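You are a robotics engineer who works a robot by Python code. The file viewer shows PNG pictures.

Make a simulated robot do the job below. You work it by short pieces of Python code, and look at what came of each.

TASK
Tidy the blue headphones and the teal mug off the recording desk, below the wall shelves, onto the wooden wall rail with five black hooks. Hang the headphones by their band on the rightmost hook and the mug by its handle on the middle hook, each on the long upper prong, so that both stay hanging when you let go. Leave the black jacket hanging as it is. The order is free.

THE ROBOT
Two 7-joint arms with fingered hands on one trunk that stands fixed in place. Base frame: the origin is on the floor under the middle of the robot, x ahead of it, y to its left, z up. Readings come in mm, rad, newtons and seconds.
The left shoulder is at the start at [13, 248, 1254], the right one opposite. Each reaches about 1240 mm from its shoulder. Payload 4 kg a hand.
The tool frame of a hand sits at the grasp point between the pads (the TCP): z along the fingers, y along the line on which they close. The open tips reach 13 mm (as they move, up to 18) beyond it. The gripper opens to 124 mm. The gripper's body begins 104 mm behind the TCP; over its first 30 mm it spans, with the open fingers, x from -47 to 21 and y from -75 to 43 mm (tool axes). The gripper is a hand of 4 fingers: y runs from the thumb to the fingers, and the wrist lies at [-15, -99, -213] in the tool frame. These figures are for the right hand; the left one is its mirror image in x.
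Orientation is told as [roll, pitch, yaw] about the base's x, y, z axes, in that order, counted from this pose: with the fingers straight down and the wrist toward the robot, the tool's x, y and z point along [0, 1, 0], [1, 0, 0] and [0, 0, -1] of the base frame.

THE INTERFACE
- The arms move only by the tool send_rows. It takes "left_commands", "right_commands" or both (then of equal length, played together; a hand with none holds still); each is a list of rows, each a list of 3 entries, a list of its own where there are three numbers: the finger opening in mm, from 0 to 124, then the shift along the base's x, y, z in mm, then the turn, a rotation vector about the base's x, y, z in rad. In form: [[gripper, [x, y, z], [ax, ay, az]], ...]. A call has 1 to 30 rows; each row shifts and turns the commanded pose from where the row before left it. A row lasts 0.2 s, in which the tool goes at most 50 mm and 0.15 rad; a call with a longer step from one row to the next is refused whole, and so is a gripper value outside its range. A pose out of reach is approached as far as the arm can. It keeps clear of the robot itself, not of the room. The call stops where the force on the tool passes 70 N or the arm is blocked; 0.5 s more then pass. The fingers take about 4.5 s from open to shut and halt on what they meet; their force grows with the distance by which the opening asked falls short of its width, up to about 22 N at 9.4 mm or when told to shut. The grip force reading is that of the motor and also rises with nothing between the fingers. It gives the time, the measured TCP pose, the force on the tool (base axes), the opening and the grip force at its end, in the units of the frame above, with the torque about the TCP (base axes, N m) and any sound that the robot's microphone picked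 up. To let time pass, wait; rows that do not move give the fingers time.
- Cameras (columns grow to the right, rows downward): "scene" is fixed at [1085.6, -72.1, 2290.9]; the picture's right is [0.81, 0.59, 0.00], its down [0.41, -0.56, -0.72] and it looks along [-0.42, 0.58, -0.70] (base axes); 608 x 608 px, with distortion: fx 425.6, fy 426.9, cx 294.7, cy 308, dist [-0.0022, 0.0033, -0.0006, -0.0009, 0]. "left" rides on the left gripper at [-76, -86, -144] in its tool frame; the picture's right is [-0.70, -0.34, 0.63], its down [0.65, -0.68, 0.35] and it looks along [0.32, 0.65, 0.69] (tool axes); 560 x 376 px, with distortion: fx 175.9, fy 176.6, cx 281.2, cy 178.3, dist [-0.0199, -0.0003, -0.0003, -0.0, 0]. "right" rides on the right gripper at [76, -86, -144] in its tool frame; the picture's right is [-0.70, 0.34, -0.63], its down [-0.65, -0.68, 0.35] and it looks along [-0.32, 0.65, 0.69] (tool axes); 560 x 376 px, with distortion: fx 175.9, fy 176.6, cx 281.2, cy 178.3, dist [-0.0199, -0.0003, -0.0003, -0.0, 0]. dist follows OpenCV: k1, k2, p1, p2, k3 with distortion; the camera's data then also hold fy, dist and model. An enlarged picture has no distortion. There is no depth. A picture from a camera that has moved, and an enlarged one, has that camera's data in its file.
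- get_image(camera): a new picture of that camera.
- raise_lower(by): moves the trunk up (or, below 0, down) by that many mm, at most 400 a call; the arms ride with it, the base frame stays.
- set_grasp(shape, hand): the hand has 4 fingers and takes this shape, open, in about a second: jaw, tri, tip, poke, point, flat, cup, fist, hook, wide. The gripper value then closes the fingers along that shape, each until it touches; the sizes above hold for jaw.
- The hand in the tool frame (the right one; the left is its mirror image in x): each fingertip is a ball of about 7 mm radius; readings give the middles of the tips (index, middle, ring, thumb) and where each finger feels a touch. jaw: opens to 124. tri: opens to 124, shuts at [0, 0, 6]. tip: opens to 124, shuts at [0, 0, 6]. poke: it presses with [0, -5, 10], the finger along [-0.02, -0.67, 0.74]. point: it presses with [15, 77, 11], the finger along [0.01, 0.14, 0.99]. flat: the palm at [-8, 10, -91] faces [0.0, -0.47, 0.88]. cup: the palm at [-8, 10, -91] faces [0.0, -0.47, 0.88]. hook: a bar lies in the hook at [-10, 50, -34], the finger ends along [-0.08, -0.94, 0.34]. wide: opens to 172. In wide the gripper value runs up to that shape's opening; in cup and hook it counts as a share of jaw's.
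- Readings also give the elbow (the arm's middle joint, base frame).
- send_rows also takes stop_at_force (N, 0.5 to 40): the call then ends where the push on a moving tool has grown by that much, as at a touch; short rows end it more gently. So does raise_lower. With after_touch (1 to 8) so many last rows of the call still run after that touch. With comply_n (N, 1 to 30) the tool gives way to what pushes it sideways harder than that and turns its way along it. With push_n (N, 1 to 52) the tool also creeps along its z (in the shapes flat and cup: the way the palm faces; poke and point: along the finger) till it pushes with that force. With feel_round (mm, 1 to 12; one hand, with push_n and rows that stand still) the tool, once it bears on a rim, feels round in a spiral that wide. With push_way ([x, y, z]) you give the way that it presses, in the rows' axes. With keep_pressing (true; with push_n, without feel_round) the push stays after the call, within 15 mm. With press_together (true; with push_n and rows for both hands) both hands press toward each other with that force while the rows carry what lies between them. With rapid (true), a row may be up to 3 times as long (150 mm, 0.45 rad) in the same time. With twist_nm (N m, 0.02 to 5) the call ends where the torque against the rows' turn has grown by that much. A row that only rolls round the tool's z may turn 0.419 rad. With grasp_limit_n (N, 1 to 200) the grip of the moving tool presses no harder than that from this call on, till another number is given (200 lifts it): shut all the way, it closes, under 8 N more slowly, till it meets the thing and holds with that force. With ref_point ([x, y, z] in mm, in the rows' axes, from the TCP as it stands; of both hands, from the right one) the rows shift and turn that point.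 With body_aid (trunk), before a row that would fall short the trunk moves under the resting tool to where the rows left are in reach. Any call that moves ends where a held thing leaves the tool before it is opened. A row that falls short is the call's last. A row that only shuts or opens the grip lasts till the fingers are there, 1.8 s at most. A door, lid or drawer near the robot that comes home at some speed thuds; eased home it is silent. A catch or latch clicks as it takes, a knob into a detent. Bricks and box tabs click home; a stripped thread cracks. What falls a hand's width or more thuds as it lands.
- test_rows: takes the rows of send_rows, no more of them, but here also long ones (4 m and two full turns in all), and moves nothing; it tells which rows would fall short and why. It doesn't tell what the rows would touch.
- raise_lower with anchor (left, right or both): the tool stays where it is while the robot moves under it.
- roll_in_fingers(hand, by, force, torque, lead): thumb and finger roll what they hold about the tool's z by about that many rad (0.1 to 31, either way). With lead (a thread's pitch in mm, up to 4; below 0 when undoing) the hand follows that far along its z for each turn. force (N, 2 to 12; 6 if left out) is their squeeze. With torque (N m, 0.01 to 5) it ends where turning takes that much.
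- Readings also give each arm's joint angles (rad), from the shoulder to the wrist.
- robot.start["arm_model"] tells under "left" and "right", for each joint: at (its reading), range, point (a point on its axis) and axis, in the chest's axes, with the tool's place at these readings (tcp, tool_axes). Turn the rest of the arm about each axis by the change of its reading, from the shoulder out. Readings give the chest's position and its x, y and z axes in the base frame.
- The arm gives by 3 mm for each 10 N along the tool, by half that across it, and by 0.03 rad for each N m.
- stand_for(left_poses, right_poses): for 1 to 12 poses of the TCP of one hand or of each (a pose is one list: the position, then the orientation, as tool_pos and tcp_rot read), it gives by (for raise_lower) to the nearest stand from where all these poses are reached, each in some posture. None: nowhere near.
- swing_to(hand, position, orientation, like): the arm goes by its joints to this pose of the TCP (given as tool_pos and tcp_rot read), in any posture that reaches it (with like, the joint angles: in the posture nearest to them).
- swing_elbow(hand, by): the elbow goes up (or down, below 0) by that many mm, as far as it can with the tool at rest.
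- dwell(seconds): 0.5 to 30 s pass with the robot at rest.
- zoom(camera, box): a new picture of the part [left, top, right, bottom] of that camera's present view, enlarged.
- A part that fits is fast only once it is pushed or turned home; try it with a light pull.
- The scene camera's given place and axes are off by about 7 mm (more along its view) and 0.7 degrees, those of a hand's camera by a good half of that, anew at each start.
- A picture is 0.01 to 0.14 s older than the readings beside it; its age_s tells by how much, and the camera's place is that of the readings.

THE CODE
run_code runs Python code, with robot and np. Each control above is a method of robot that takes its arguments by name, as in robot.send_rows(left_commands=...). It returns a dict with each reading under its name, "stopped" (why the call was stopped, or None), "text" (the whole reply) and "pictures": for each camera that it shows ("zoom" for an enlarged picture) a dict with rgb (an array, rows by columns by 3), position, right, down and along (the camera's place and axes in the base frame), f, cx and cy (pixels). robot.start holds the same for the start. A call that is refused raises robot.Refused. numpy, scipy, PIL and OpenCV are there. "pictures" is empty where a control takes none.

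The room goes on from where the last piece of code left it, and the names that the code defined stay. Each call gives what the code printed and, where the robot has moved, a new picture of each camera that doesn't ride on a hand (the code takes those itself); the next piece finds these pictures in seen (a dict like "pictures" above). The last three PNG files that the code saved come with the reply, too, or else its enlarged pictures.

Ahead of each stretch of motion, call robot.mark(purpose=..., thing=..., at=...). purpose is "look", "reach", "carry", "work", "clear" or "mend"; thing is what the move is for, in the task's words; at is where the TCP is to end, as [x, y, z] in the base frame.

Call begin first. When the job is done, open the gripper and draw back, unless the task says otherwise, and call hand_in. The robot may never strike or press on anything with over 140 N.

Request:
begin()

```text
The code runs in /workdir/runs/start0.
clock: 0.0
left_tool_pos: [410.1, 552.6, 1833.0]
left_tcp_rot: [-0.001, 0.0, 0.001]
left_ft_force: [-1.1, 0.1, -0.8]
left_torque: [0.0, 0.04, 0.02]
left_width: 123.8
left_gripper_force: 0.0
left_shape: jaw
left_fingertips: [[-7.0, 68.9, 4.5], [8.5, 69.1, 4.8], [26.1, 69.9, 0.1], [0.3, -69.1, 1.0]]
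left_joint angles: [0.059, 2.423, 0.698, 1.045, 2.208, -1.813, 0.091]
left_elbow: [19.1, 570.7, 1659.9]
right_tool_pos: [431.8, 79.4, 1832.0]
right_tcp_rot: [0.002, -0.001, 0.001]
right_ft_force: [-0.6, 0.0, 0.3]
right_torque: [0.0, 0.0, -0.03]
right_width: 123.8
right_gripper_force: 0.1
right_shape: jaw
right_fingertips: [[7.5, 69.3, 4.3], [-9.5, 69.2, 5.8], [-26.0, 70.4, -0.2], [0.1, -69.1, 0.8]]
right_joint angles: [2.67, 0.136, -1.361, 1.025, 1.833, -2.012, 0.997]
right_elbow: [249.5, -283.6, 1718.5]
trunk travel left (down, up): [-410.0, 68.0]
chest position: [-25.3, 4.2, 1253.7]
chest axes: [[0.9999, 0.0001, -0.0143], [-0.0002, 1.0, -0.0033], [0.0143, 0.0033, 0.9999]]
at 0 s; pictures: scene
```

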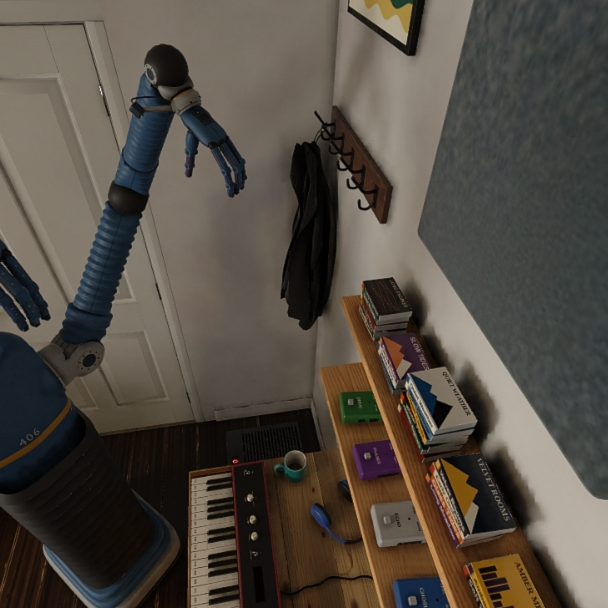

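```python
from PIL import Image
import json
print(robot.start.keys())
print(robot.start['arm_model'])
p=robot.start['pictures']['scene']
print({k:v for k,v in p.items() if k!='rgb'})
def save(r,name,key=None):
    pics=r['pictures']
    p=pics[key] if key else list(pics.values())[0]
    Image.fromarray(p['rgb']).save(name); return p
L0=save(robot.get_image(camera='left'),'l.png')
R0=save(robot.get_image(camera='right'),'r.png')
Z0=save(robot.zoom(camera='scene',box=[260,430,390,560]),'z.png')
for q in (L0,R0,Z0): print({k:v for k,v in q.items() if k!='rgb'}, q['rgb'].shape)
```

```text
dict_keys(['stopped', 'text', 'clock', 'left_tool_pos', 'left_tcp_rot', 'left_ft_force', 'left_torque', 'left_width', 'left_gripper_force', 'left_shape', 'left_fingertips', 'left_joint angles', 'left_elbow', 'right_tool_pos', 'right_tcp_rot', 'right_ft_force', 'right_torque', 'right_width', 'right_gripper_force', 'right_shape', 'right_fingertips', 'right_joint angles', 'right_elbow', 'trunk travel left (down, up)', 'chest position', 'chest axes', 'pictures', 'arm_model'])
{'left': {'at': [0.05934, 2.42322, 0.69883, 1.04475, 2.20767, -1.81357, 0.09023], 'range': [[-1.15192, 2.96706], [-0.40143, 2.56563], [-2.56563, 2.56563], [0.03491, 2.51327], [-2.86234, 2.86234], [-2.00713, 2.00713], [-3.00197, 3.00197]], 'point': [[37.5, 158.6, 2.5], [37.5, 243.9, 2.8], [30.3, 346.2, 120.4], [40.5, 567.1, 411.8], [120.0, 582.8, 547.3], [320.8, 553.1, 802.9], [354.6, 553.4, 759.5]], 'axis': [[0.0, -1.0, -0.0033], [0.9981, -0.0002, 0.0613], [0.0461, -0.6557, -0.7536], [0.6729, 0.5779, -0.4617], [-0.6153, 0.0909, -0.783], [-0.0701, -0.9957, -0.0605], [-0.6143, -0.0047, 0.7891]], 'slides': [False, False, False, False, False, False, False], 'tcp': [423.2, 539.3, 591.2], 'tool_axes': [[-0.0009, 1.0, 0.0052],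 [0.9999, 0.0008, 0.0157], [0.0157, 0.0052, -0.9999]]}, 'right': {'at': [2.67, 0.13631, -1.36101, 1.02398, 1.83312, -2.01167, 0.99588], 'range': [[-1.15192, 2.96706], [-0.40143, 2.56563], [-2.56563, 2.56563], [0.03491, 2.51327], [-2.86234, 2.86234], [-2.00713, 2.00713], [-3.00197, 3.00197]], 'point': [[37.5, -166.9, 1.5], [37.5, -252.2, 1.2], [107.4, -273.9, 138.9], [266.0, -289.0, 468.2], [301.8, -195.8, 590.6], [342.8, 50.6, 800.7], [376.6, 50.9, 757.3]], 'axis': [[0.0, -1.0, -0.0033], [0.8917, 0.0015, -0.4525], [0.4484, -0.1388, 0.883], [-0.885, -0.2078, 0.4167], [0.1258, 0.7549, 0.6437], [0.6625, -0.5469, 0.5119], [0.6141, 0.0052, -0.7892]], 'slides': [False, False, False, False, False, False, False], 'tcp': [445.2, 67.0, 589.1], 'tool_axes': [[-0.0002, 1.0, 0.0065], [0.9999, 0.0001, 0.0155], [0.0155, 0.0065, -0.9999]]}}
{'position': array([1085.6,  -72.1, 2290.9]), 'right': array([0.807 , 0.5906, 0.    ]), 'down': array([ 0.4106, -0.5611, -0.7187]), 'along': array([-0.4244,  0.58  , -0.6953]), 'f': 425.6, 'cx': 294.7, 'cy': 308.0, 'fy': 426.9, 'dist': array([-0.0022,  0.0033, -0.0006, -0.0009,  0.    ]), 'model': 'radial', 'age_s': 0.107}
{'position': array([ 324.1,  474.8, 1976.2]), 'right': array([-0.3364, -0.6984, -0.6317]), 'down': array([-0.6832,  0.6427, -0.3467]), 'along': array([ 0.6481,  0.3149, -0.6934]), 'f': 175.9, 'cx': 281.2, 'cy': 178.3, 'fy': 176.6, 'dist': array([-0.0199, -0.0003, -0.0003, -0.    ,  0.    ]), 'model': 'radial', 'age_s': 0.095} (376, 560, 3)
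{'position': array([ 345.8,  155.5, 1976.1]), 'right': array([ 0.338 , -0.6956,  0.6339]), 'down': array([-0.6816, -0.6454, -0.3448]), 'along': array([ 0.649 , -0.3156, -0.6923]), 'f': 175.9, 'cx': 281.2, 'cy': 178.3, 'fy': 176.6, 'dist': array([-0.0199, -0.0003, -0.0003, -0.    ,  0.    ]), 'model': 'radial', 'age_s': 0.11} (376, 560, 3)
{'position': array([1085.6,  -72.1, 2290.9]), 'right': array([0.807 , 0.5906, 0.    ]), 'down': array([ 0.4106, -0.5611, -0.7187]), 'along': array([-0.4244,  0.58  , -0.6953]), 'f': 1986.6, 'cx': 161.8, 'cy': -567.6, 'age_s': 0.107} (608, 608, 3)
at 0 s; pictures: l.png, r.png, z.png
```

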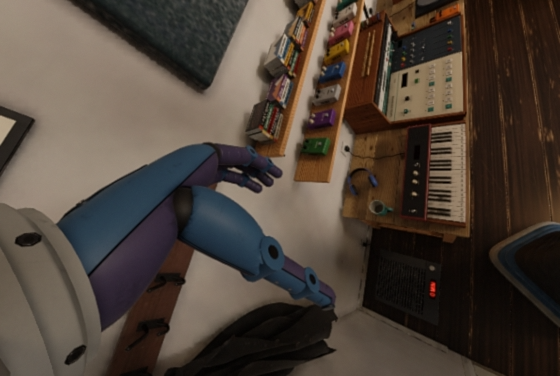

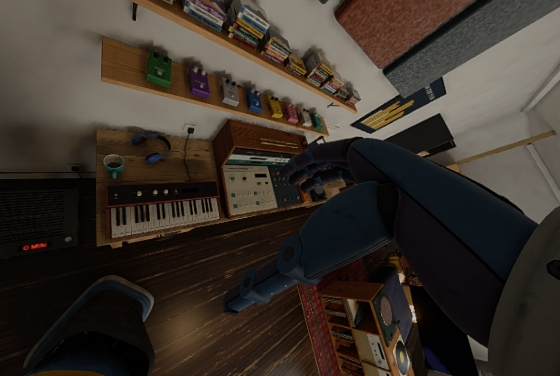

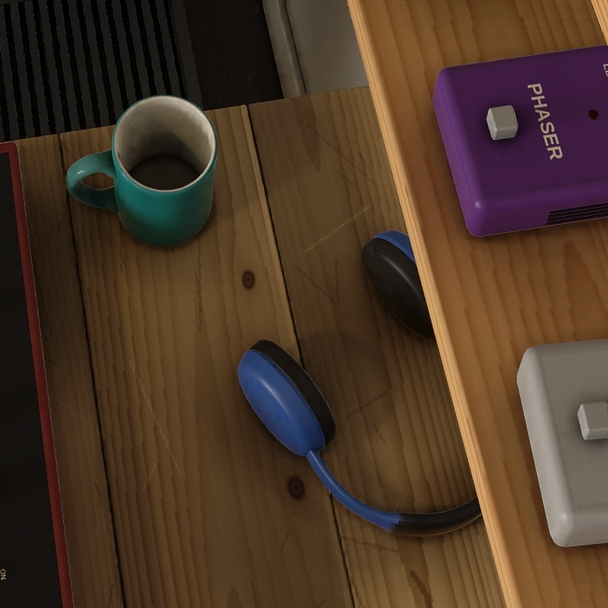

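```python
S0=p
ZL=save(robot.zoom(camera='left',box=[335,155,405,225]),'zl.png')
ZR=save(robot.zoom(camera='right',box=[95,110,180,195]),'zr.png')
ZH=save(robot.zoom(camera='scene',box=[290,100,410,230]),'zh.png')
for q in (ZL,ZR,ZH): print({k:v for k,v in q.items() if k!='rgb'}, q['rgb'].shape)
```

```text
{'position': array([ 324.1,  474.8, 1976.2]), 'right': array([-0.3364, -0.6984, -0.6317]), 'down': array([-0.6832,  0.6427, -0.3467]), 'along': array([ 0.6481,  0.3149, -0.6934]), 'f': 937.0, 'cx': -197.4, 'cy': 124.5, 'age_s': 0.095} (375, 560, 3)
{'position': array([ 345.8,  155.5, 1976.1]), 'right': array([ 0.338 , -0.6956,  0.6339]), 'down': array([-0.6816, -0.6454, -0.3448]), 'along': array([ 0.649 , -0.3156, -0.6923]), 'f': 760.1, 'cx': 913.4, 'cy': 301.5, 'age_s': 0.11} (375, 560, 3)
{'position': array([1085.6,  -72.1, 2290.9]), 'right': array([0.807 , 0.5906, 0.    ]), 'down': array([ 0.4106, -0.5611, -0.7187]), 'along': array([-0.4244,  0.58  , -0.6953]), 'f': 1995.5, 'cx': 44.1, 'cy': 972.3, 'age_s': 0.107} (608, 608, 3)
at 0 s; pictures: zl.png, zr.png, zh.png
```

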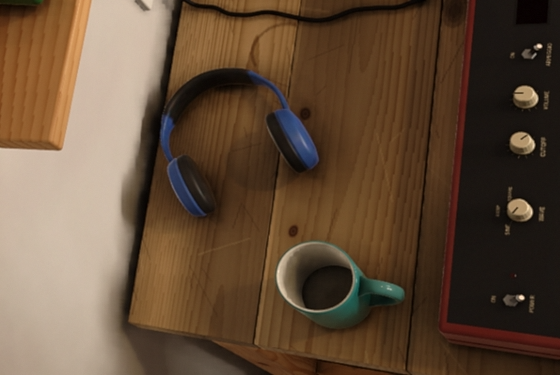

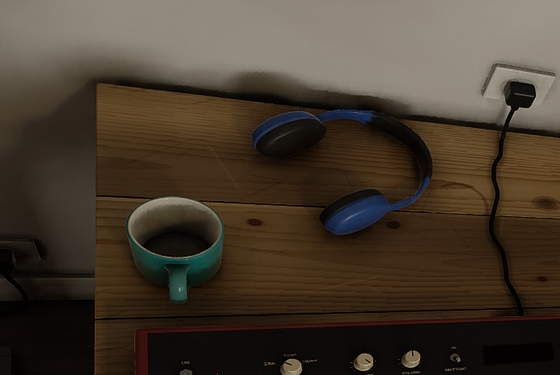

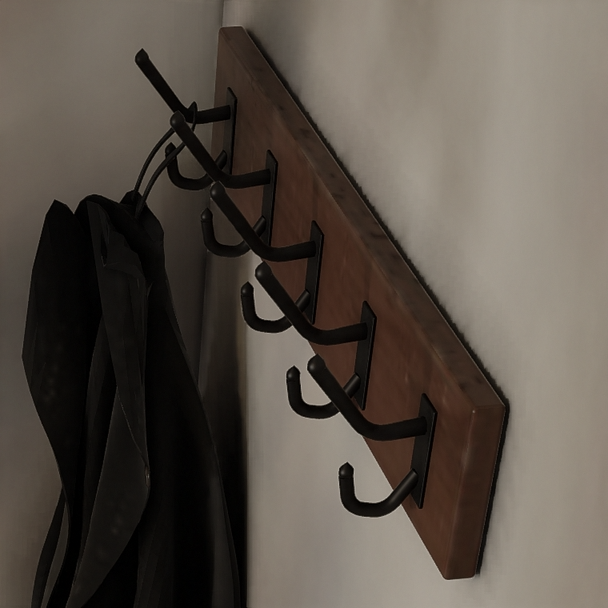

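```python
ZLH=save(robot.zoom(camera='left',box=[90,260,230,376]),'zlh.png')
ZM=save(robot.zoom(camera='scene',box=[265,440,315,490]),'zm.png')
ZLM=save(robot.zoom(camera='left',box=[362,195,402,222]),'zlm.png')
for q in (ZLH,ZM,ZLM): print({k:v for k,v in q.items() if k!='rgb'}, q['rgb'].shape)
```

```text
{'position': array([ 324.1,  474.8, 1976.2]), 'right': array([-0.3364, -0.6984, -0.6317]), 'down': array([-0.6832,  0.6427, -0.3467]), 'along': array([ 0.6481,  0.3149, -0.6934]), 'f': 519.3, 'cx': 655.4, 'cy': -241.8, 'age_s': 0.095} (375, 560, 3)
{'position': array([1085.6,  -72.1, 2290.9]), 'right': array([0.807 , 0.5906, 0.    ]), 'down': array([ 0.4106, -0.5611, -0.7187]), 'along': array([-0.4244,  0.58  , -0.6953]), 'f': 5163.0, 'cx': 360.1, 'cy': -1596.5, 'age_s': 0.107} (608, 608, 3)
{'position': array([ 324.1,  474.8, 1976.2]), 'right': array([-0.3364, -0.6984, -0.6317]), 'down': array([-0.6832,  0.6427, -0.3467]), 'along': array([ 0.6481,  0.3149, -0.6934]), 'f': 2372.8, 'cx': -1090.8, 'cy': -222.2, 'age_s': 0.095} (375, 560, 3)
at 0 s; pictures: zlh.png, zm.png, zlm.png
```

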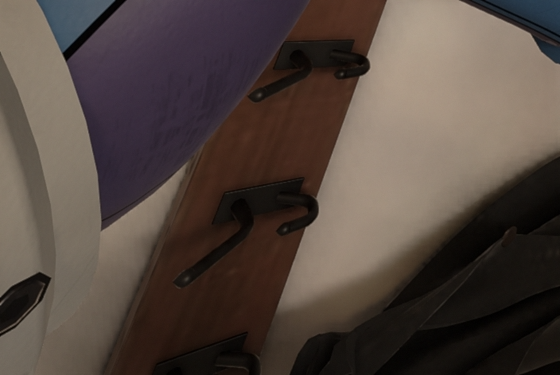

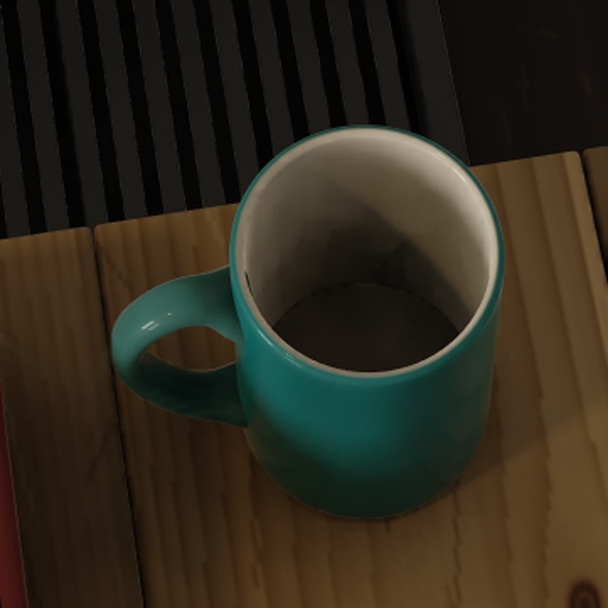

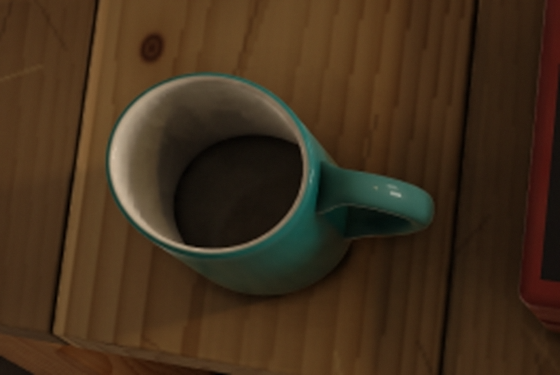

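```python
import cv2
np.set_printoptions(precision=1,suppress=True,linewidth=160)
def ray(p,u,v):
    fy=p.get('fy',p['f'])
    if 'dist' in p and p['dist'] is not None:
        K=np.array([[p['f'],0,p['cx']],[0,fy,p['cy']],[0,0,1]])
        x,y=cv2.undistortPoints(np.array([[[u,v]]],float),K,np.array(p['dist'],float))[0,0]
    else:
        x,y=(u-p['cx'])/p['f'],(v-p['cy'])/fy
    d=np.array(p['right'])*x+np.array(p['down'])*y+np.array(p['along'])
    return np.array(p['position'],float),d/np.linalg.norm(d)
def tri(*obs):
    A=np.zeros((3,3));b=np.zeros(3);rs=[ray(*o) for o in obs]
    for o,d in rs:
        M=np.eye(3)-np.outer(d,d);A+=M;b+=M@o
    X=np.linalg.solve(A,b)
    return X,np.array([np.linalg.norm(np.cross(X-o,d)) for o,d in rs])
def proj(p,X):
    X=np.atleast_2d(np.array(X,float))-p['position']
    c=np.stack([X@p['right'],X@p['down'],X@p['along']],1)
    x=c[:,0]/c[:,2];y=c[:,1]/c[:,2]
    if 'dist' in p and p['dist'] is not None:
        k1,k2,p1,p2,k3=p['dist'];r2=x*x+y*y;k=1+k1*r2+k2*r2**2+k3*r2**3
        x,y=x*k+2*p1*x*y+p2*(r2+2*x*x),y*k+p1*(r2+2*y*y)+2*p2*x*y
    return np.stack([p['cx']+p['f']*x,p['cy']+p.get('fy',p['f'])*y],1)
def onplane(p,u,v,ax,val):
    o,d=ray(p,u,v);return o+d*(val-o[ax])/d[ax]
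print('knot',*tri((Z0,248,279),(ZL,293,231),(ZR,254,222)))
print('knotSL',*tri((Z0,248,279),(ZL,293,231)))
print('knotLR',*tri((ZL,293,231),(ZR,254,222)))
print('knot2',*tri((Z0,296,487),(ZL,305,114)))
print('corner',*tri((ZL,130,322),(ZR,97,84)))
print('rim',*tri((ZM,367,251),(ZLM,209,163),(ZR,175,227)))
print('band blue/black near',*tri((Z0,397,521),(ZL,249,76),(ZR,427,180)))
print('cup join',*tri((Z0,311,453),(ZL,286,107),(ZR,390,208)))
print('far blue/black',*tri((ZL,167,119),(ZR,372,117)))
print('kb corner',*tri((Z0,15,144),(ZL,441,331),(ZR,136,330)))
tips=[(141,54),(177,117),(216,187),(262,268),(315,362)]
for t in tips:
    print(t,*tri((ZH,*t),(ZLH,255,96)),'|',*tri((ZH,*t),(ZLH,181,282)))
```

```text
knot [765.3 496.  781.8] [15.4  4.3 11.1]
knotSL [764.9 492.1 772.8] [9.5 9.5]
knotLR [758.4 499.5 807.9] [1. 1.]
knot2 [875.5 389.6 772.6] [8.5 8.5]
corner [783.5 718.9 809.6] [2.4 2.4]
rim [676.9 508.4 876.4] [15.4  3.5 12. ]
band blue/black near [948.2 408.2 808. ] [14.   5.8  8.4]
cup join [877.2 405.5 818.9] [12.8  5.   8.4]
far blue/black [972.5 523.9 814.3] [1.8 1.8]
kb corner [575.7 453.7 843.2] [15.7  3.4 12.6]
(141, 54) [ 461.2  864.8 1870. ] [24.9 24.9] | [ 402.5  958.5 1846.3] [10.5 10.5]
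(177, 117) [ 472.8  889.8 1846.3] [10.5 10.5] | [ 411.1  988.9 1820. ] [6.5 6.5]
(216, 187) [ 486.7  916.4 1819.4] [6.6 6.6] | [ 422.3 1019.8 1790.6] [26.6 26.6]
(262, 268) [ 504.7  946.7 1787.3] [27.6 27.6] | [ 437.7 1052.6 1756.6] [51.6 51.6]
(315, 362) [ 527.7  978.9 1750. ] [53.7 53.7] | [ 458.9 1082.1 1718.9] [82.8 82.8]
at 0 s; pictures: none, as the robot has not moved
```

```python
for nm,pp,pts in [('back edge R',ZR,[(97,84),(555,135)]),('plank R',ZR,[(97,197),(555,220)]),('left edge R',ZR,[(97,84),(96,370)]),('plank S',Z0,[(247,106),(355,600)]),('plank L',ZL,[(256,340),(302,2)])]:
    a,b=[onplane(pp,*q,2,800) for q in pts]
    print(nm,a,b,np.degrees(np.arctan2(*(b-a)[[1,0]])))
ZS1=save(robot.zoom(camera='scene',box=[120,30,270,210]),'a.png')
ZS2=save(robot.zoom(camera='scene',box=[280,260,480,460]),'b.png')
Image.fromarray(L0['rgb']).resize((1400,940),Image.LANCZOS).save('c.png')
```

```text
back edge R [789.7 724.1 800. ] [1166.5  353.   800. ] -44.56707593566414
plank R [682.6 617.  800. ] [1039.4  256.1  800. ] -45.33785270140986
left edge R [789.7 724.1 800. ] [533.4 468.8 800. ] -135.10588165350063
plank S [687.8 586.9 800. ] [946.1 338.3 800. ] -43.90805399263253
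plank L [681.9 610.8 800. ] [990.7 306.  800. ] -44.63224806887928
at 0 s; pictures: a.png, b.png, c.png
```

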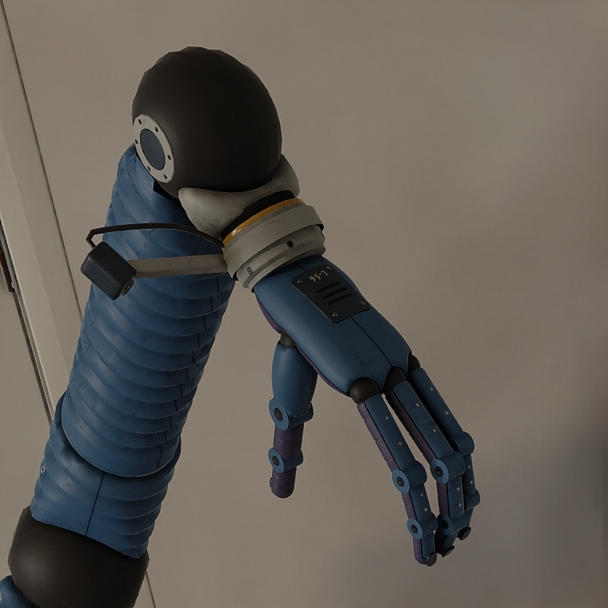

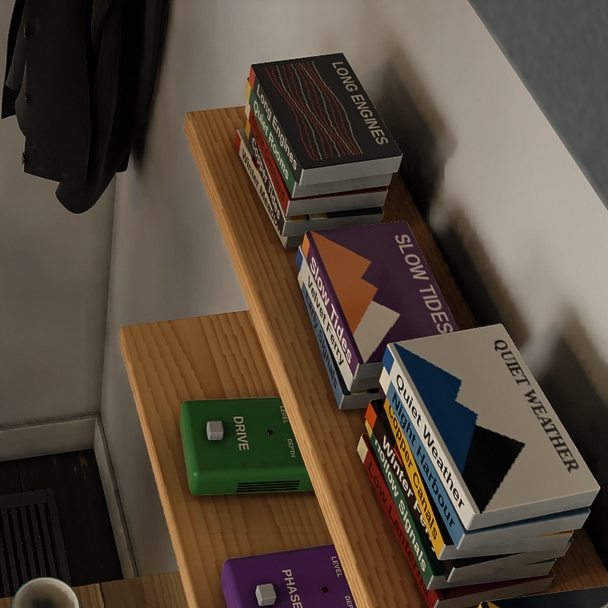

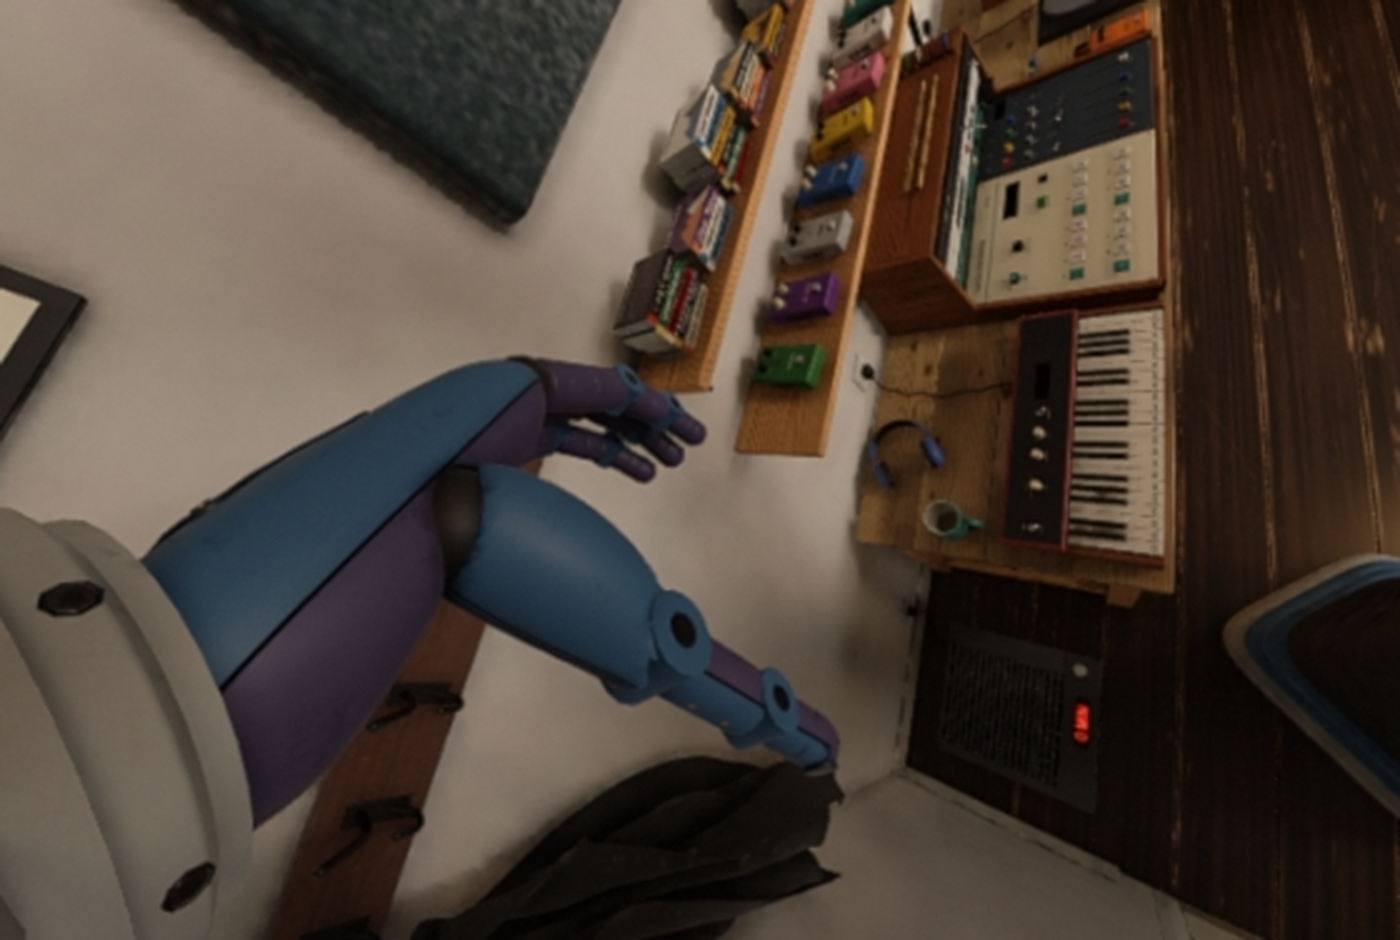

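```python
def zoom(cam,box,name=None,scale=1):
    r=robot.zoom(camera=cam,box=[int(round(v)) for v in box]);p=r['pictures']['zoom'];p['cam']=cam
    if name: show(p,name,scale)
    return p
def show(p,name,scale=1):
    im=Image.fromarray(p['rgb'])
    if scale!=1: im=im.resize((int(im.width*scale),int(im.height*scale)),Image.LANCZOS)
    im.save(name)
for q in (S0,Z0,ZH,ZM,ZS1,ZS2): q['cam']='scene'
for q in (L0,ZL,ZLH,ZLM): q['cam']='left'
for q in (R0,ZR): q['cam']='right'
ZL2=zoom('left',[235,100,345,190],'a.png',2)
ZR2=zoom('right',[90,0,220,105],'b.png',2)
ZS3=zoom('scene',[180,420,300,560],'c.png',2)
```

```text
at 0 s; pictures: a.png, b.png, c.png
```

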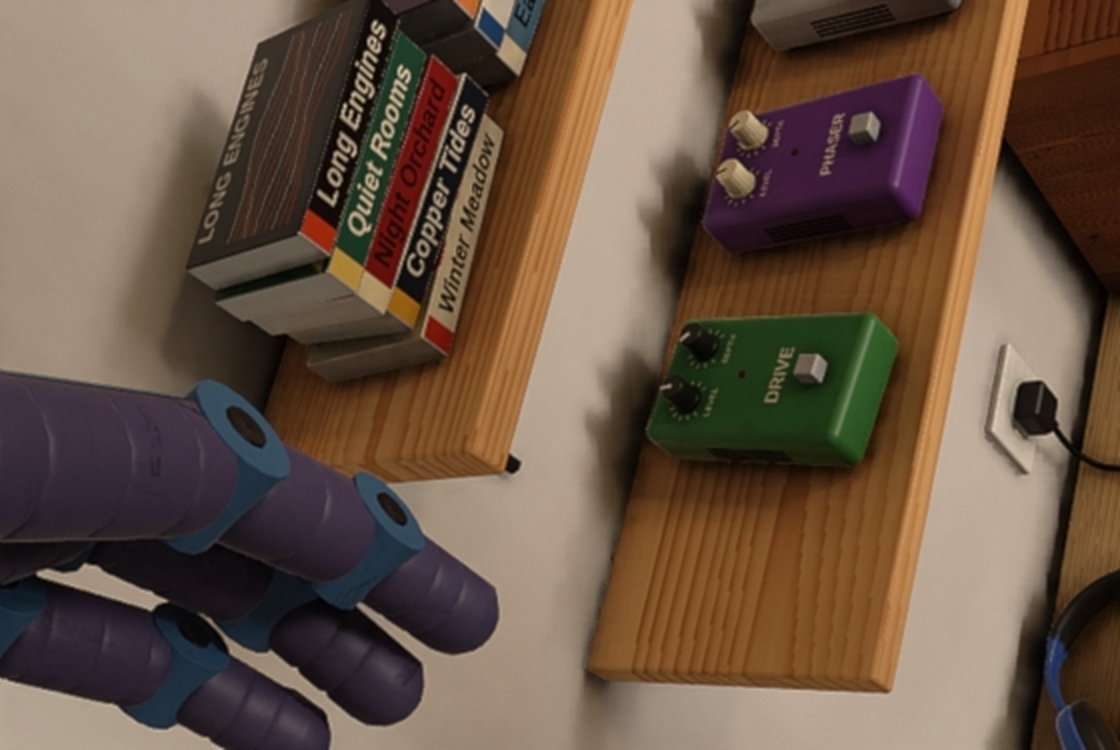

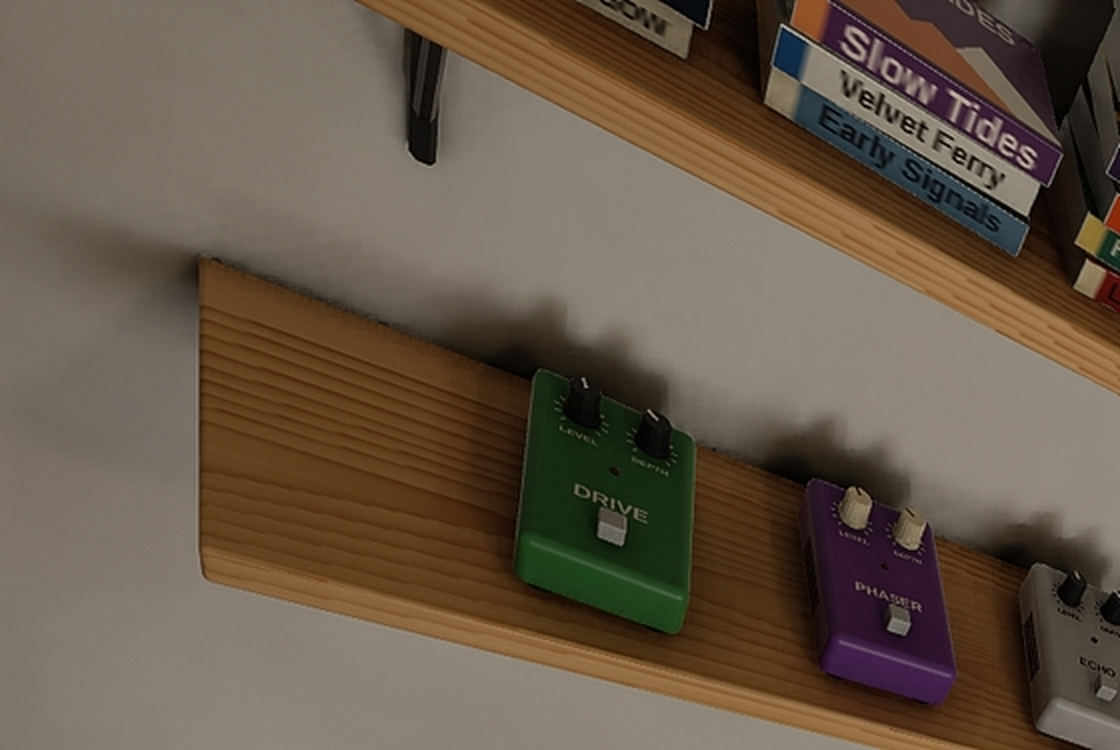

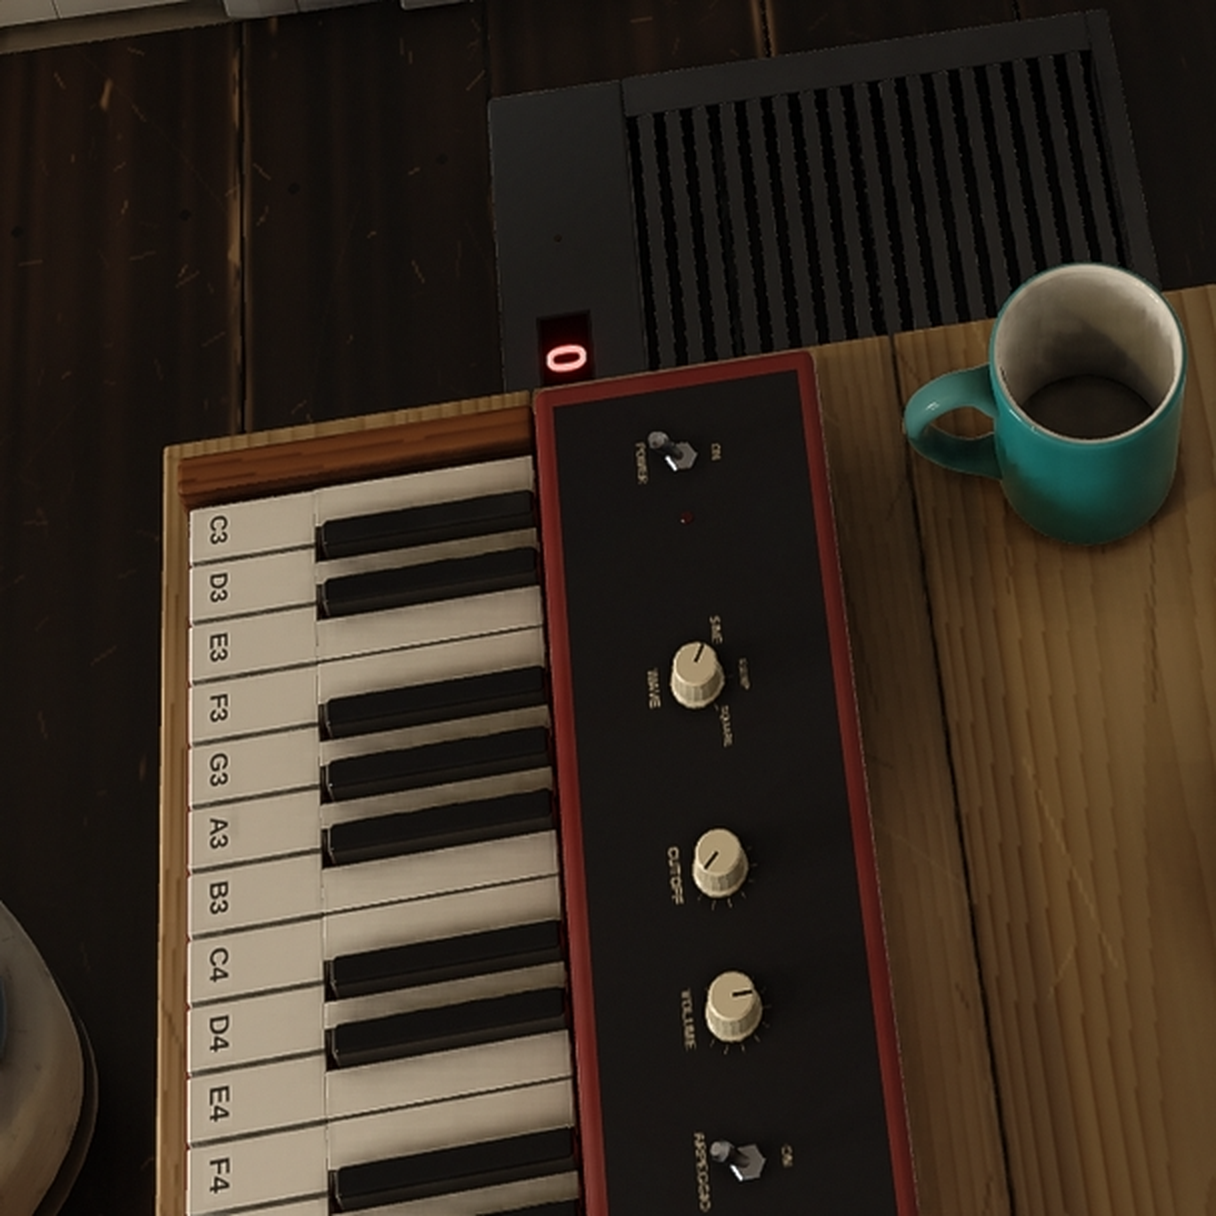

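```python
ZL3=zoom('left',[390,165,480,235],'a.png',2)
ZR3=zoom('right',[90,175,190,250],'b.png',2)
ZL4=zoom('left',[235,135,295,200],'c.png',2)
```

```text
at 0 s; pictures: a.png, b.png, c.png
```

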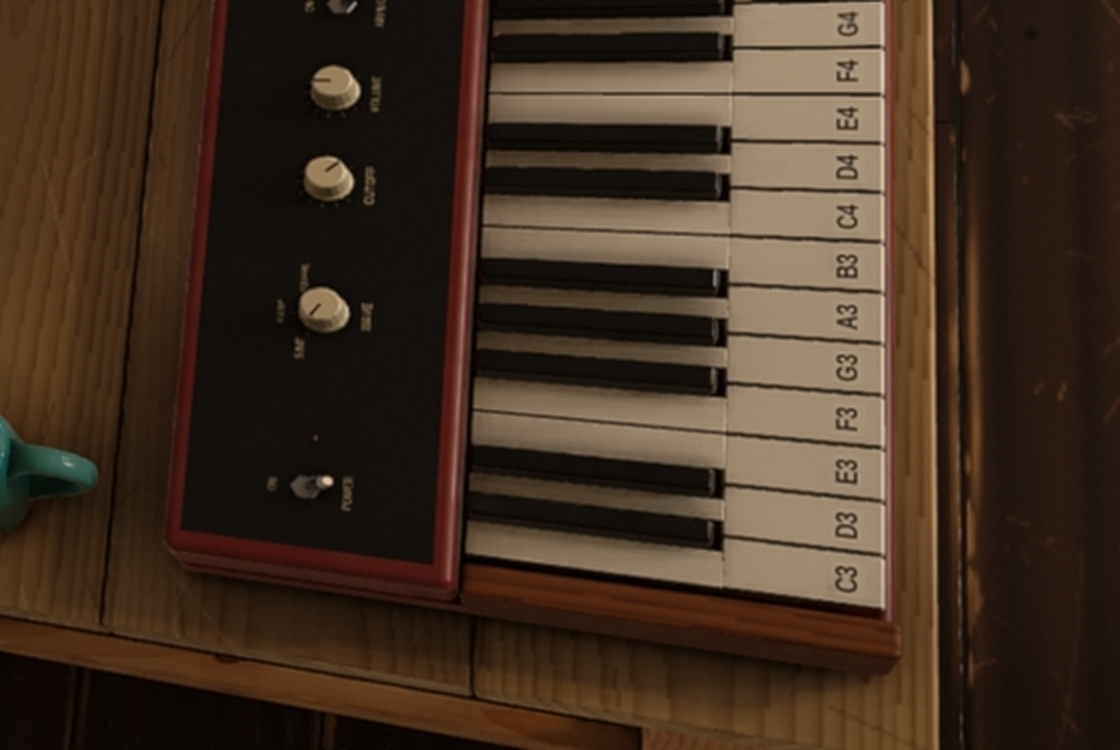

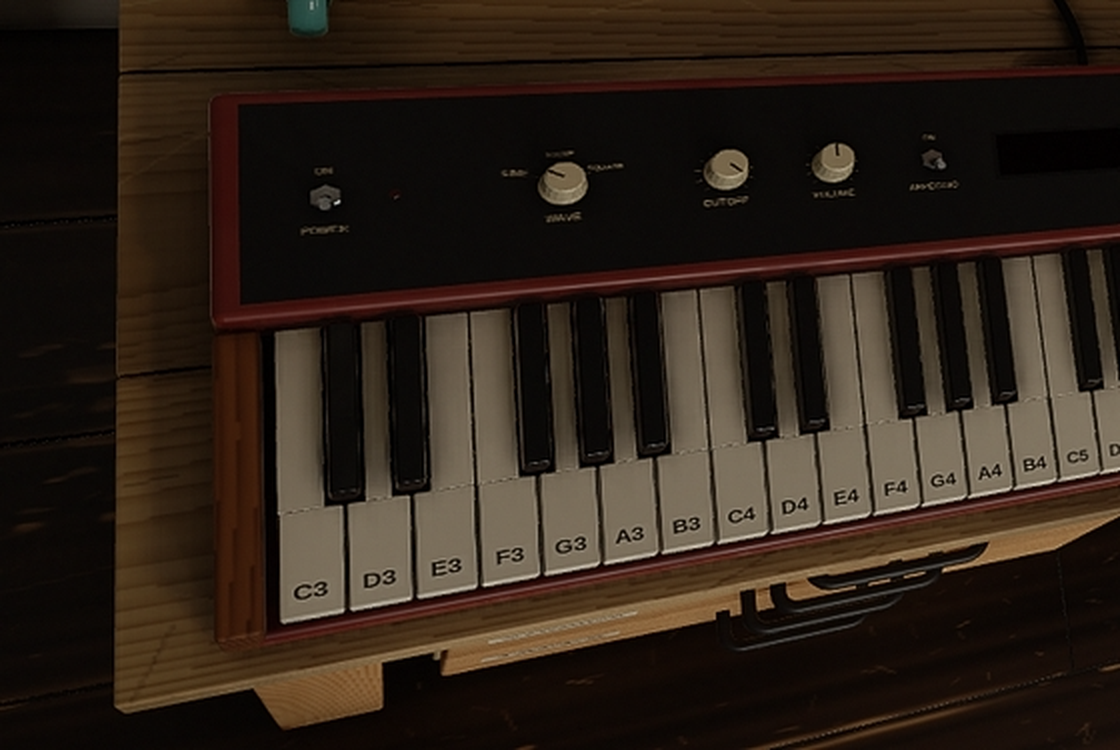

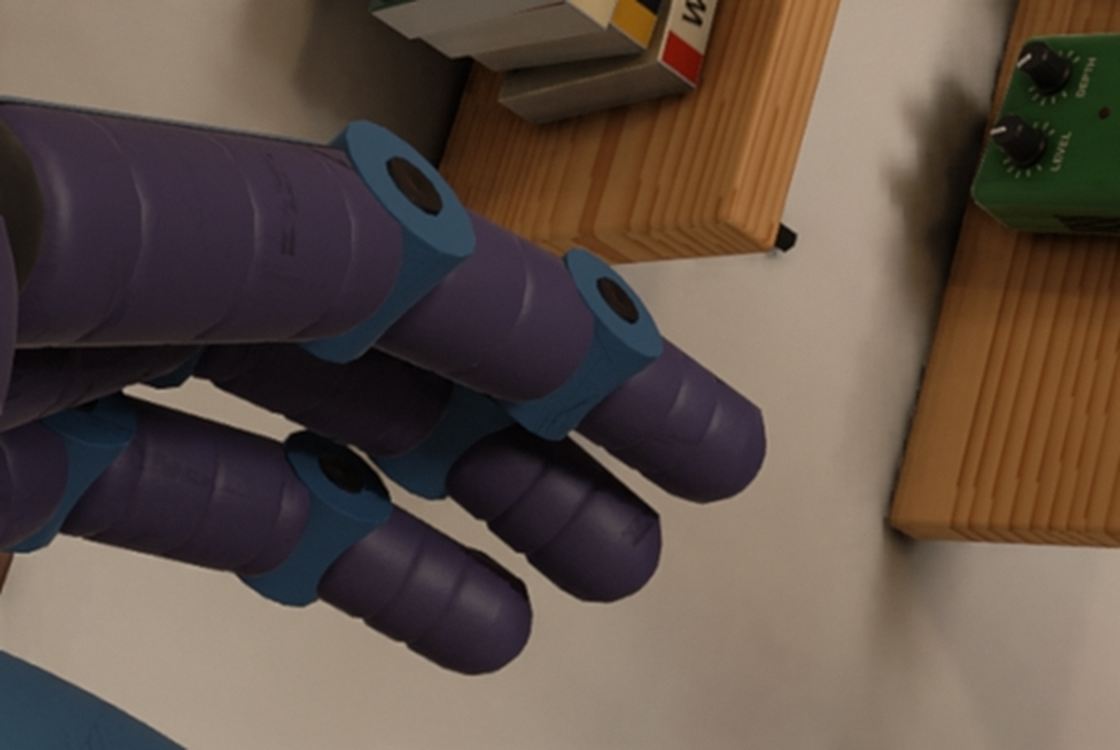

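```python
from scipy.optimize import least_squares
from scipy.spatial.transform import Rotation as Rot, Slerp
R_REF=np.array([[0,1,0],[1,0,0],[0,0,-1.]]).T
def Rtool(rpy): return Rot.from_euler('xyz',rpy).as_matrix()@R_REF
def rpy_of(R): return Rot.from_matrix(R@R_REF.T).as_euler('xyz')
s2=np.sqrt(.5)
W=np.array([[s2,-s2,0],[s2,s2,0],[0,0,1]])  # room(a,b,z)->base
def rm(X): return np.array(X,float)@W
def bs(X): return np.array(X,float)@W.T
CAL={c:np.zeros(6) for c in ('scene','left','right')}
def cor(p,cal=None):
    c=(cal or CAL)[p['cam']]
    M=np.array([p['right'],p['down'],p['along']],float).T
    U,_,Vt=np.linalg.svd(M);M=U@Vt
    M2=M@Rot.from_rotvec(c[3:]).as_matrix()
    q=dict(p);q['position']=np.array(p['position'])+M@c[:3];q['right'],q['down'],q['along']=M2.T
    return q
def T(*obs): return tri(*[(cor(o[0]),o[1],o[2]) for o in obs])
def h(p,u,v,s=2): return (p,(u+.5)/s-.5,(v+.5)/s-.5)
PTS={
'kb1':[h(ZS3,798,370),h(ZL3,181,529),h(ZR3,239,105)],
'kb2':[h(ZS3,552,407),h(ZL3,433,564),h(ZR3,241,304)],
'c3':[h(ZS3,190,511),h(ZL3,883,608),h(ZR3,281,622)],
'e4':[h(ZS3,189,1152),h(ZL3,884,95),h(ZR3,872,514)],
'led':[h(ZS3,686,518),h(ZL3,313,438),h(ZR3,395,195)],
'dfl':[h(ZS3,163,447),h(ZR3,114,707)],
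'dbl':[(ZL,130,322),(ZR,97,84)],
'knot':[(Z0,248,279),(ZL,293,231),(ZR,254,222)],
'knot2':[(Z0,296,487),(ZL,305,114)],
'gled':[(ZS2,269,432),h(ZL2,742,374),h(ZR2,614,470)],
'pled':[(Z0,593,114),h(ZL2,794,152),h(ZR2,885,566)],
'sh1f':[(ZS2,121,328),h(ZL2,872,680),h(ZR2,201,547)],
'sh1b':[h(ZL2,589,667),h(ZR2,201,256)],
'sh2f':[(ZS2,187,113),h(ZL2,468,455)],
'le1':[(ZS2,252,65),h(ZL2,300,232)],
'le2':[(ZS2,342,54),h(ZL2,187,270)],
'le3':[(ZS2,402,154),h(ZL2,258,44)],
'es':[(ZS2,341,408),h(ZR2,1018,255)],
'st':[(ZS2,360,366),h(ZR2,1062,152)],
'p3tr':[(ZH,324,235),(ZLH,283,42)],
'p3tl':[(ZH,316,221),(ZLH,274,68)],
'p2tr':[(ZH,277,162),(ZLH,224,193)],
'p2tl':[(ZH,270,150),(ZLH,213,224)],
'thumb0':[(ZS1,282,486)],
'index0':[(ZS1,426,556),h(ZL4,710,445)],
'middle0':[h(ZL4,605,547)],
'ring0':[h(ZL4,475,618)],
}
st=robot.start
def tipsW(s,hand='left'): return np.array(s[hand+'_tool_pos'])+np.array(s[hand+'_fingertips'])@Rtool(s[hand+'_tcp_rot']).T
tw=tipsW(st)
KNOWN={'index0':tw[0],'middle0':tw[1],'ring0':tw[2],'thumb0':tw[3]}
SAMEZ=[['dfl','dbl','knot','knot2'],['c3','e4'],['gled','pled'],['sh1f','sh1b'],['le1','le2','le3'],['p3tr','p3tl','p2tr','p2tl']]
def BA(verbose=True):
    names=list(PTS);cams=list(CAL)
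    X0=[KNOWN[n] if n in KNOWN else T(*PTS[n])[0] for n in names]
    O=[];D=[];Ms=[];ci=[];pi=[];sg=[]
    for i,n in enumerate(names):
        for p,u,v in PTS[n]:
            o,d=ray(p,u,v);M=np.array([p['right'],p['down'],p['along']],float).T
            O.append(o);D.append(np.linalg.solve(M,d));U,_,Vt=np.linalg.svd(M);Ms.append(U@Vt);ci.append(cams.index(p['cam']));pi.append(i)
            sg.append(np.hypot(1.0/p['f'],0.0003 if p['cam']=='scene' else 0.0012))
    O,D,Ms,ci,pi,sg=map(np.array,(O,D,Ms,ci,pi,sg))
    def res(x,raw=False):
        c=x[:18].reshape(3,6);X=x[18:].reshape(-1,3)
        Rr=Rot.from_rotvec(c[:,3:]/1000).as_matrix()
        o=O+np.einsum('nij,nj->ni',Ms,c[ci,:3]);d=np.einsum('nij,njk,nk->ni',Ms,Rr[ci],D)
        v=X[pi]-o;n=np.linalg.norm(v,axis=1)
        e=np.cross(v,d)
        if raw: return np.linalg.norm(e,axis=1)
        r=[(e/np.hypot(n*sg,.4)[:,None]).ravel()]
        r.append(c[0]/[5,5,8,8,8,8]);r.append((c[1:]/[2.5,2.5,3.5,4.5,4.5,4.5]).ravel())
        for k,P in KNOWN.items(): r.append((X[names.index(k)]-P)/1.5)
        for g in SAMEZ:
            z=np.array([X[names.index(k),2] for k in g]);r.append((z-z.mean())/1.)
        return np.concatenate(r)
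    x0=np.concatenate([np.concatenate([CAL[c]*[1,1,1,1000,1000,1000] for c in cams]),np.ravel(X0)])
    s=least_squares(res,x0,loss='soft_l1',f_scale=2)
    for i,c in enumerate(cams): CAL[c]=s.x[6*i:6*i+6]/[1,1,1,1000,1000,1000]
    X=s.x[18:].reshape(-1,3);e=res(s.x,True)
    sd=np.sqrt(np.diag(np.linalg.inv(s.jac.T@s.jac)))
    print(s.x[:18].reshape(3,6));print('sd',sd[:18].reshape(3,6))
    if verbose:
        for i,n in enumerate(names): print(n,'room',rm(X[i]),'sd',sd[18+3*i:21+3*i],'res',e[pi==i])
    return dict(zip(names,X))
XP=BA()
```

```text
[[ 2.2 -5.9 -1.4  7.  12.4  5.1]
 [-2.4 -2.7 -0.1  1.4 -1.3  4.5]
 [ 0.6 -0.5  2.7  1.6  2.2 -2.4]]
sd [[3.7 3.5 6.1 3.2 3.7 3.2]
 [1.1 1.1 1.8 3.4 3.1 3.1]
 [2.1 2.2 2.3 3.2 3.  2.8]]
kb1 room [729.5 -93.4 858.1] sd [3.4 3.3 9.4] res [0.3 0.4 0.7]
kb2 room [630.  -93.4 859.7] sd [3.2 3.2 9.3] res [0.  0.2 0. ]
c3 room [ 483.2 -104.   840.2] sd [3.3 3.3 9.3] res [0.5 1.1 0.3]
e4 room [ 483.7 -339.   839.8] sd [3.6 3.8 9.3] res [0.5 0.5 1.4]
led room [ 679.1 -147.6  858.7] sd [3.4 3.2 9.3] res [0.3 0.4 0.6]
dfl room [463.6 -48.5 788.7] sd [ 3.8  3.4 10.3] res [0.4 1.2]
dbl room [1075.7  -49.1  788.7] sd [ 4.9  5.1 10.3] res [0.8 1.1]
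knot room [ 898.6 -188.6  788.7] sd [ 4.3  3.8 10.2] res [0.1 0.2 0.7]
knot2 room [ 903.  -338.3  788.6] sd [ 5.   3.7 10.2] res [0.1 0.5]
gled room [1003.4 -254.8 1402.9] sd [3.6 2.5 4.2] res [0.2 0.3 0.3]
pled room [1004.3 -393.4 1402.8] sd [4.2 2.4 4.3] res [0.1 0.3 0.9]
sh1f room [ 915.1  -99.2 1362.3] sd [2.8 2.4 4.3] res [0.3 0.2 0.7]
sh1b room [1092.5  -99.7 1362.5] sd [4.2 3.4 4.6] res [0.6 1.2]
sh2f room [ 956.1  -98.2 1620.5] sd [2.5 2.  2.4] res [0.6 0.8]
le1 room [ 983.4 -148.  1706.1] sd [2.7 1.9 2. ] res [0.2 0.2]
le2 room [1051.4 -145.1 1705.6] sd [2.9 2.3 2.1] res [0.4 0.4]
le3 room [1055.7 -251.7 1706.1] sd [3.4 2.2 2.2] res [0.1 0.2]
es room [ 981.6 -385.2 1625.2] sd [3.6 2.4 3.4] res [0.3 1.1]
st room [ 984.6 -388.1 1672.3] sd [3.6 2.4 3.1] res [0.2 0.9]
p3tr room [1077.6  300.3 1795.8] sd [2.  4.1 2.1] res [0.1 0.5]
p3tl room [1078.1  320.5 1795.6] sd [2.  4.2 2.1] res [0.1 0.3]
p2tr room [1077.  410. 1796.] sd [2.1 4.8 2.2] res [0.2 0.3]
p2tl room [1077.6  431.  1795.6] sd [2.2 5.  2.2] res [0.1 0.5]
thumb0 room [ 631.7  150.  1832.5] sd [1.3 1.3 1.2] res [0.2]
index0 room [ 724.    46.6 1827.5] sd [1.  0.9 1.1] res [0.2 0.2]
middle0 room [ 735.6   59.  1827.9] sd [1.2 1.  1.2] res [0.1]
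ring0 room [ 748.4   69.9 1832.6] sd [1.2 1.1 1.2] res [0.]
at 0 s; pictures: none, as the robot has not moved
```

```python
def onp(p,u,v,ax,val):
    o,d=ray(cor(p),u,v);o=rm(o);d=rm(d);return o+d*(val-o[ax])/d[ax]
def TR(*obs):
    X,e=T(*obs);return rm(X),e
print('tip3',*TR((ZH,217,190),(ZLH,256,95)))
print('tip2',*TR((ZH,178,120),(ZLH,183,280)))
for t,b in zip([(142,57),(178,120),(217,190),(263,271),(316,366)],[530.5,420.5,310.4,200.4,90.3]): print(onp(ZH,*t,1,b))
for t in [(420,426),(395,431),(378,432),(362,427),(350,413),(316,366),(413,476),(395,500),(372,510),(352,503),(346,470)]: print(t,onp(ZH,*t,1,90.3))
for t in [(424,394),(437,414),(422,509),(473,407),(445,579),(219,29)]: print(t,onp(ZH,*t,0,1078))
print('rim',*TR((ZM,367,251),(ZLM,209,163),(ZR,175,227)))
print('band blue/black near',*TR((Z0,397,521),(ZL,249,76),(ZR,427,180)))
print('cup join',*TR((Z0,311,453),(ZL,286,107),(ZR,390,208)))
print('far blue/black',*TR((ZL,167,119),(ZR,372,117)))
ZH5=zoom('scene',[335,160,395,220],'a.png',2)
ZLP=zoom('left',[343,163,383,200],'b.png',2)
ZRP=zoom('right',[128,125,176,168],'c.png',2)
```

```text
tip3 [1013.   310.1 1823. ] [0.3 0.3]
tip2 [1013.8  420.9 1822.2] [0.4 0.4]
[1013.3  530.5 1822.3]
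[1013.7  420.5 1822. ]
[1013.   310.4 1822.6]
[1013.1  200.4 1822.6]
[1013.1   90.3 1821.9]
(420, 426) [1073.2   90.3 1783.6]
(395, 431) [1059.8   90.3 1781.9]
(378, 432) [1050.6   90.3 1782.1]
(362, 427) [1041.5   90.3 1785.7]
(350, 413) [1034.1   90.3 1794.3]
(316, 366) [1013.1   90.3 1821.9]
(413, 476) [1073.4   90.3 1754.4]
(395, 500) [1065.2   90.3 1740.7]
(372, 510) [1053.    90.3 1735.8]
(352, 503) [1041.3   90.3 1741.1]
(346, 470) [1035.7   90.3 1761.3]
(424, 394) [1078.   103.7 1794.4]
(437, 414) [1078.    81.5 1794.6]
(422, 509) [1078.    82.1 1738.8]
(473, 407) [1078.    36.4 1822.1]
(445, 579) [1078.    35.5 1724.5]
(219, 29) [1078.   582.6 1819.7]
rim [ 845.2 -117.6  883.4] [0.3 0.8 0.6]
band blue/black near [ 964.6 -379.9  815.4] [1.1 2.2 2.2]
cup join [ 912.7 -331.4  827. ] [1.1 1.4 2.1]
far blue/black [1068.8 -324.5  798.4] [0.8 0.8]
at 0 s; pictures: a.png, b.png, c.png
```

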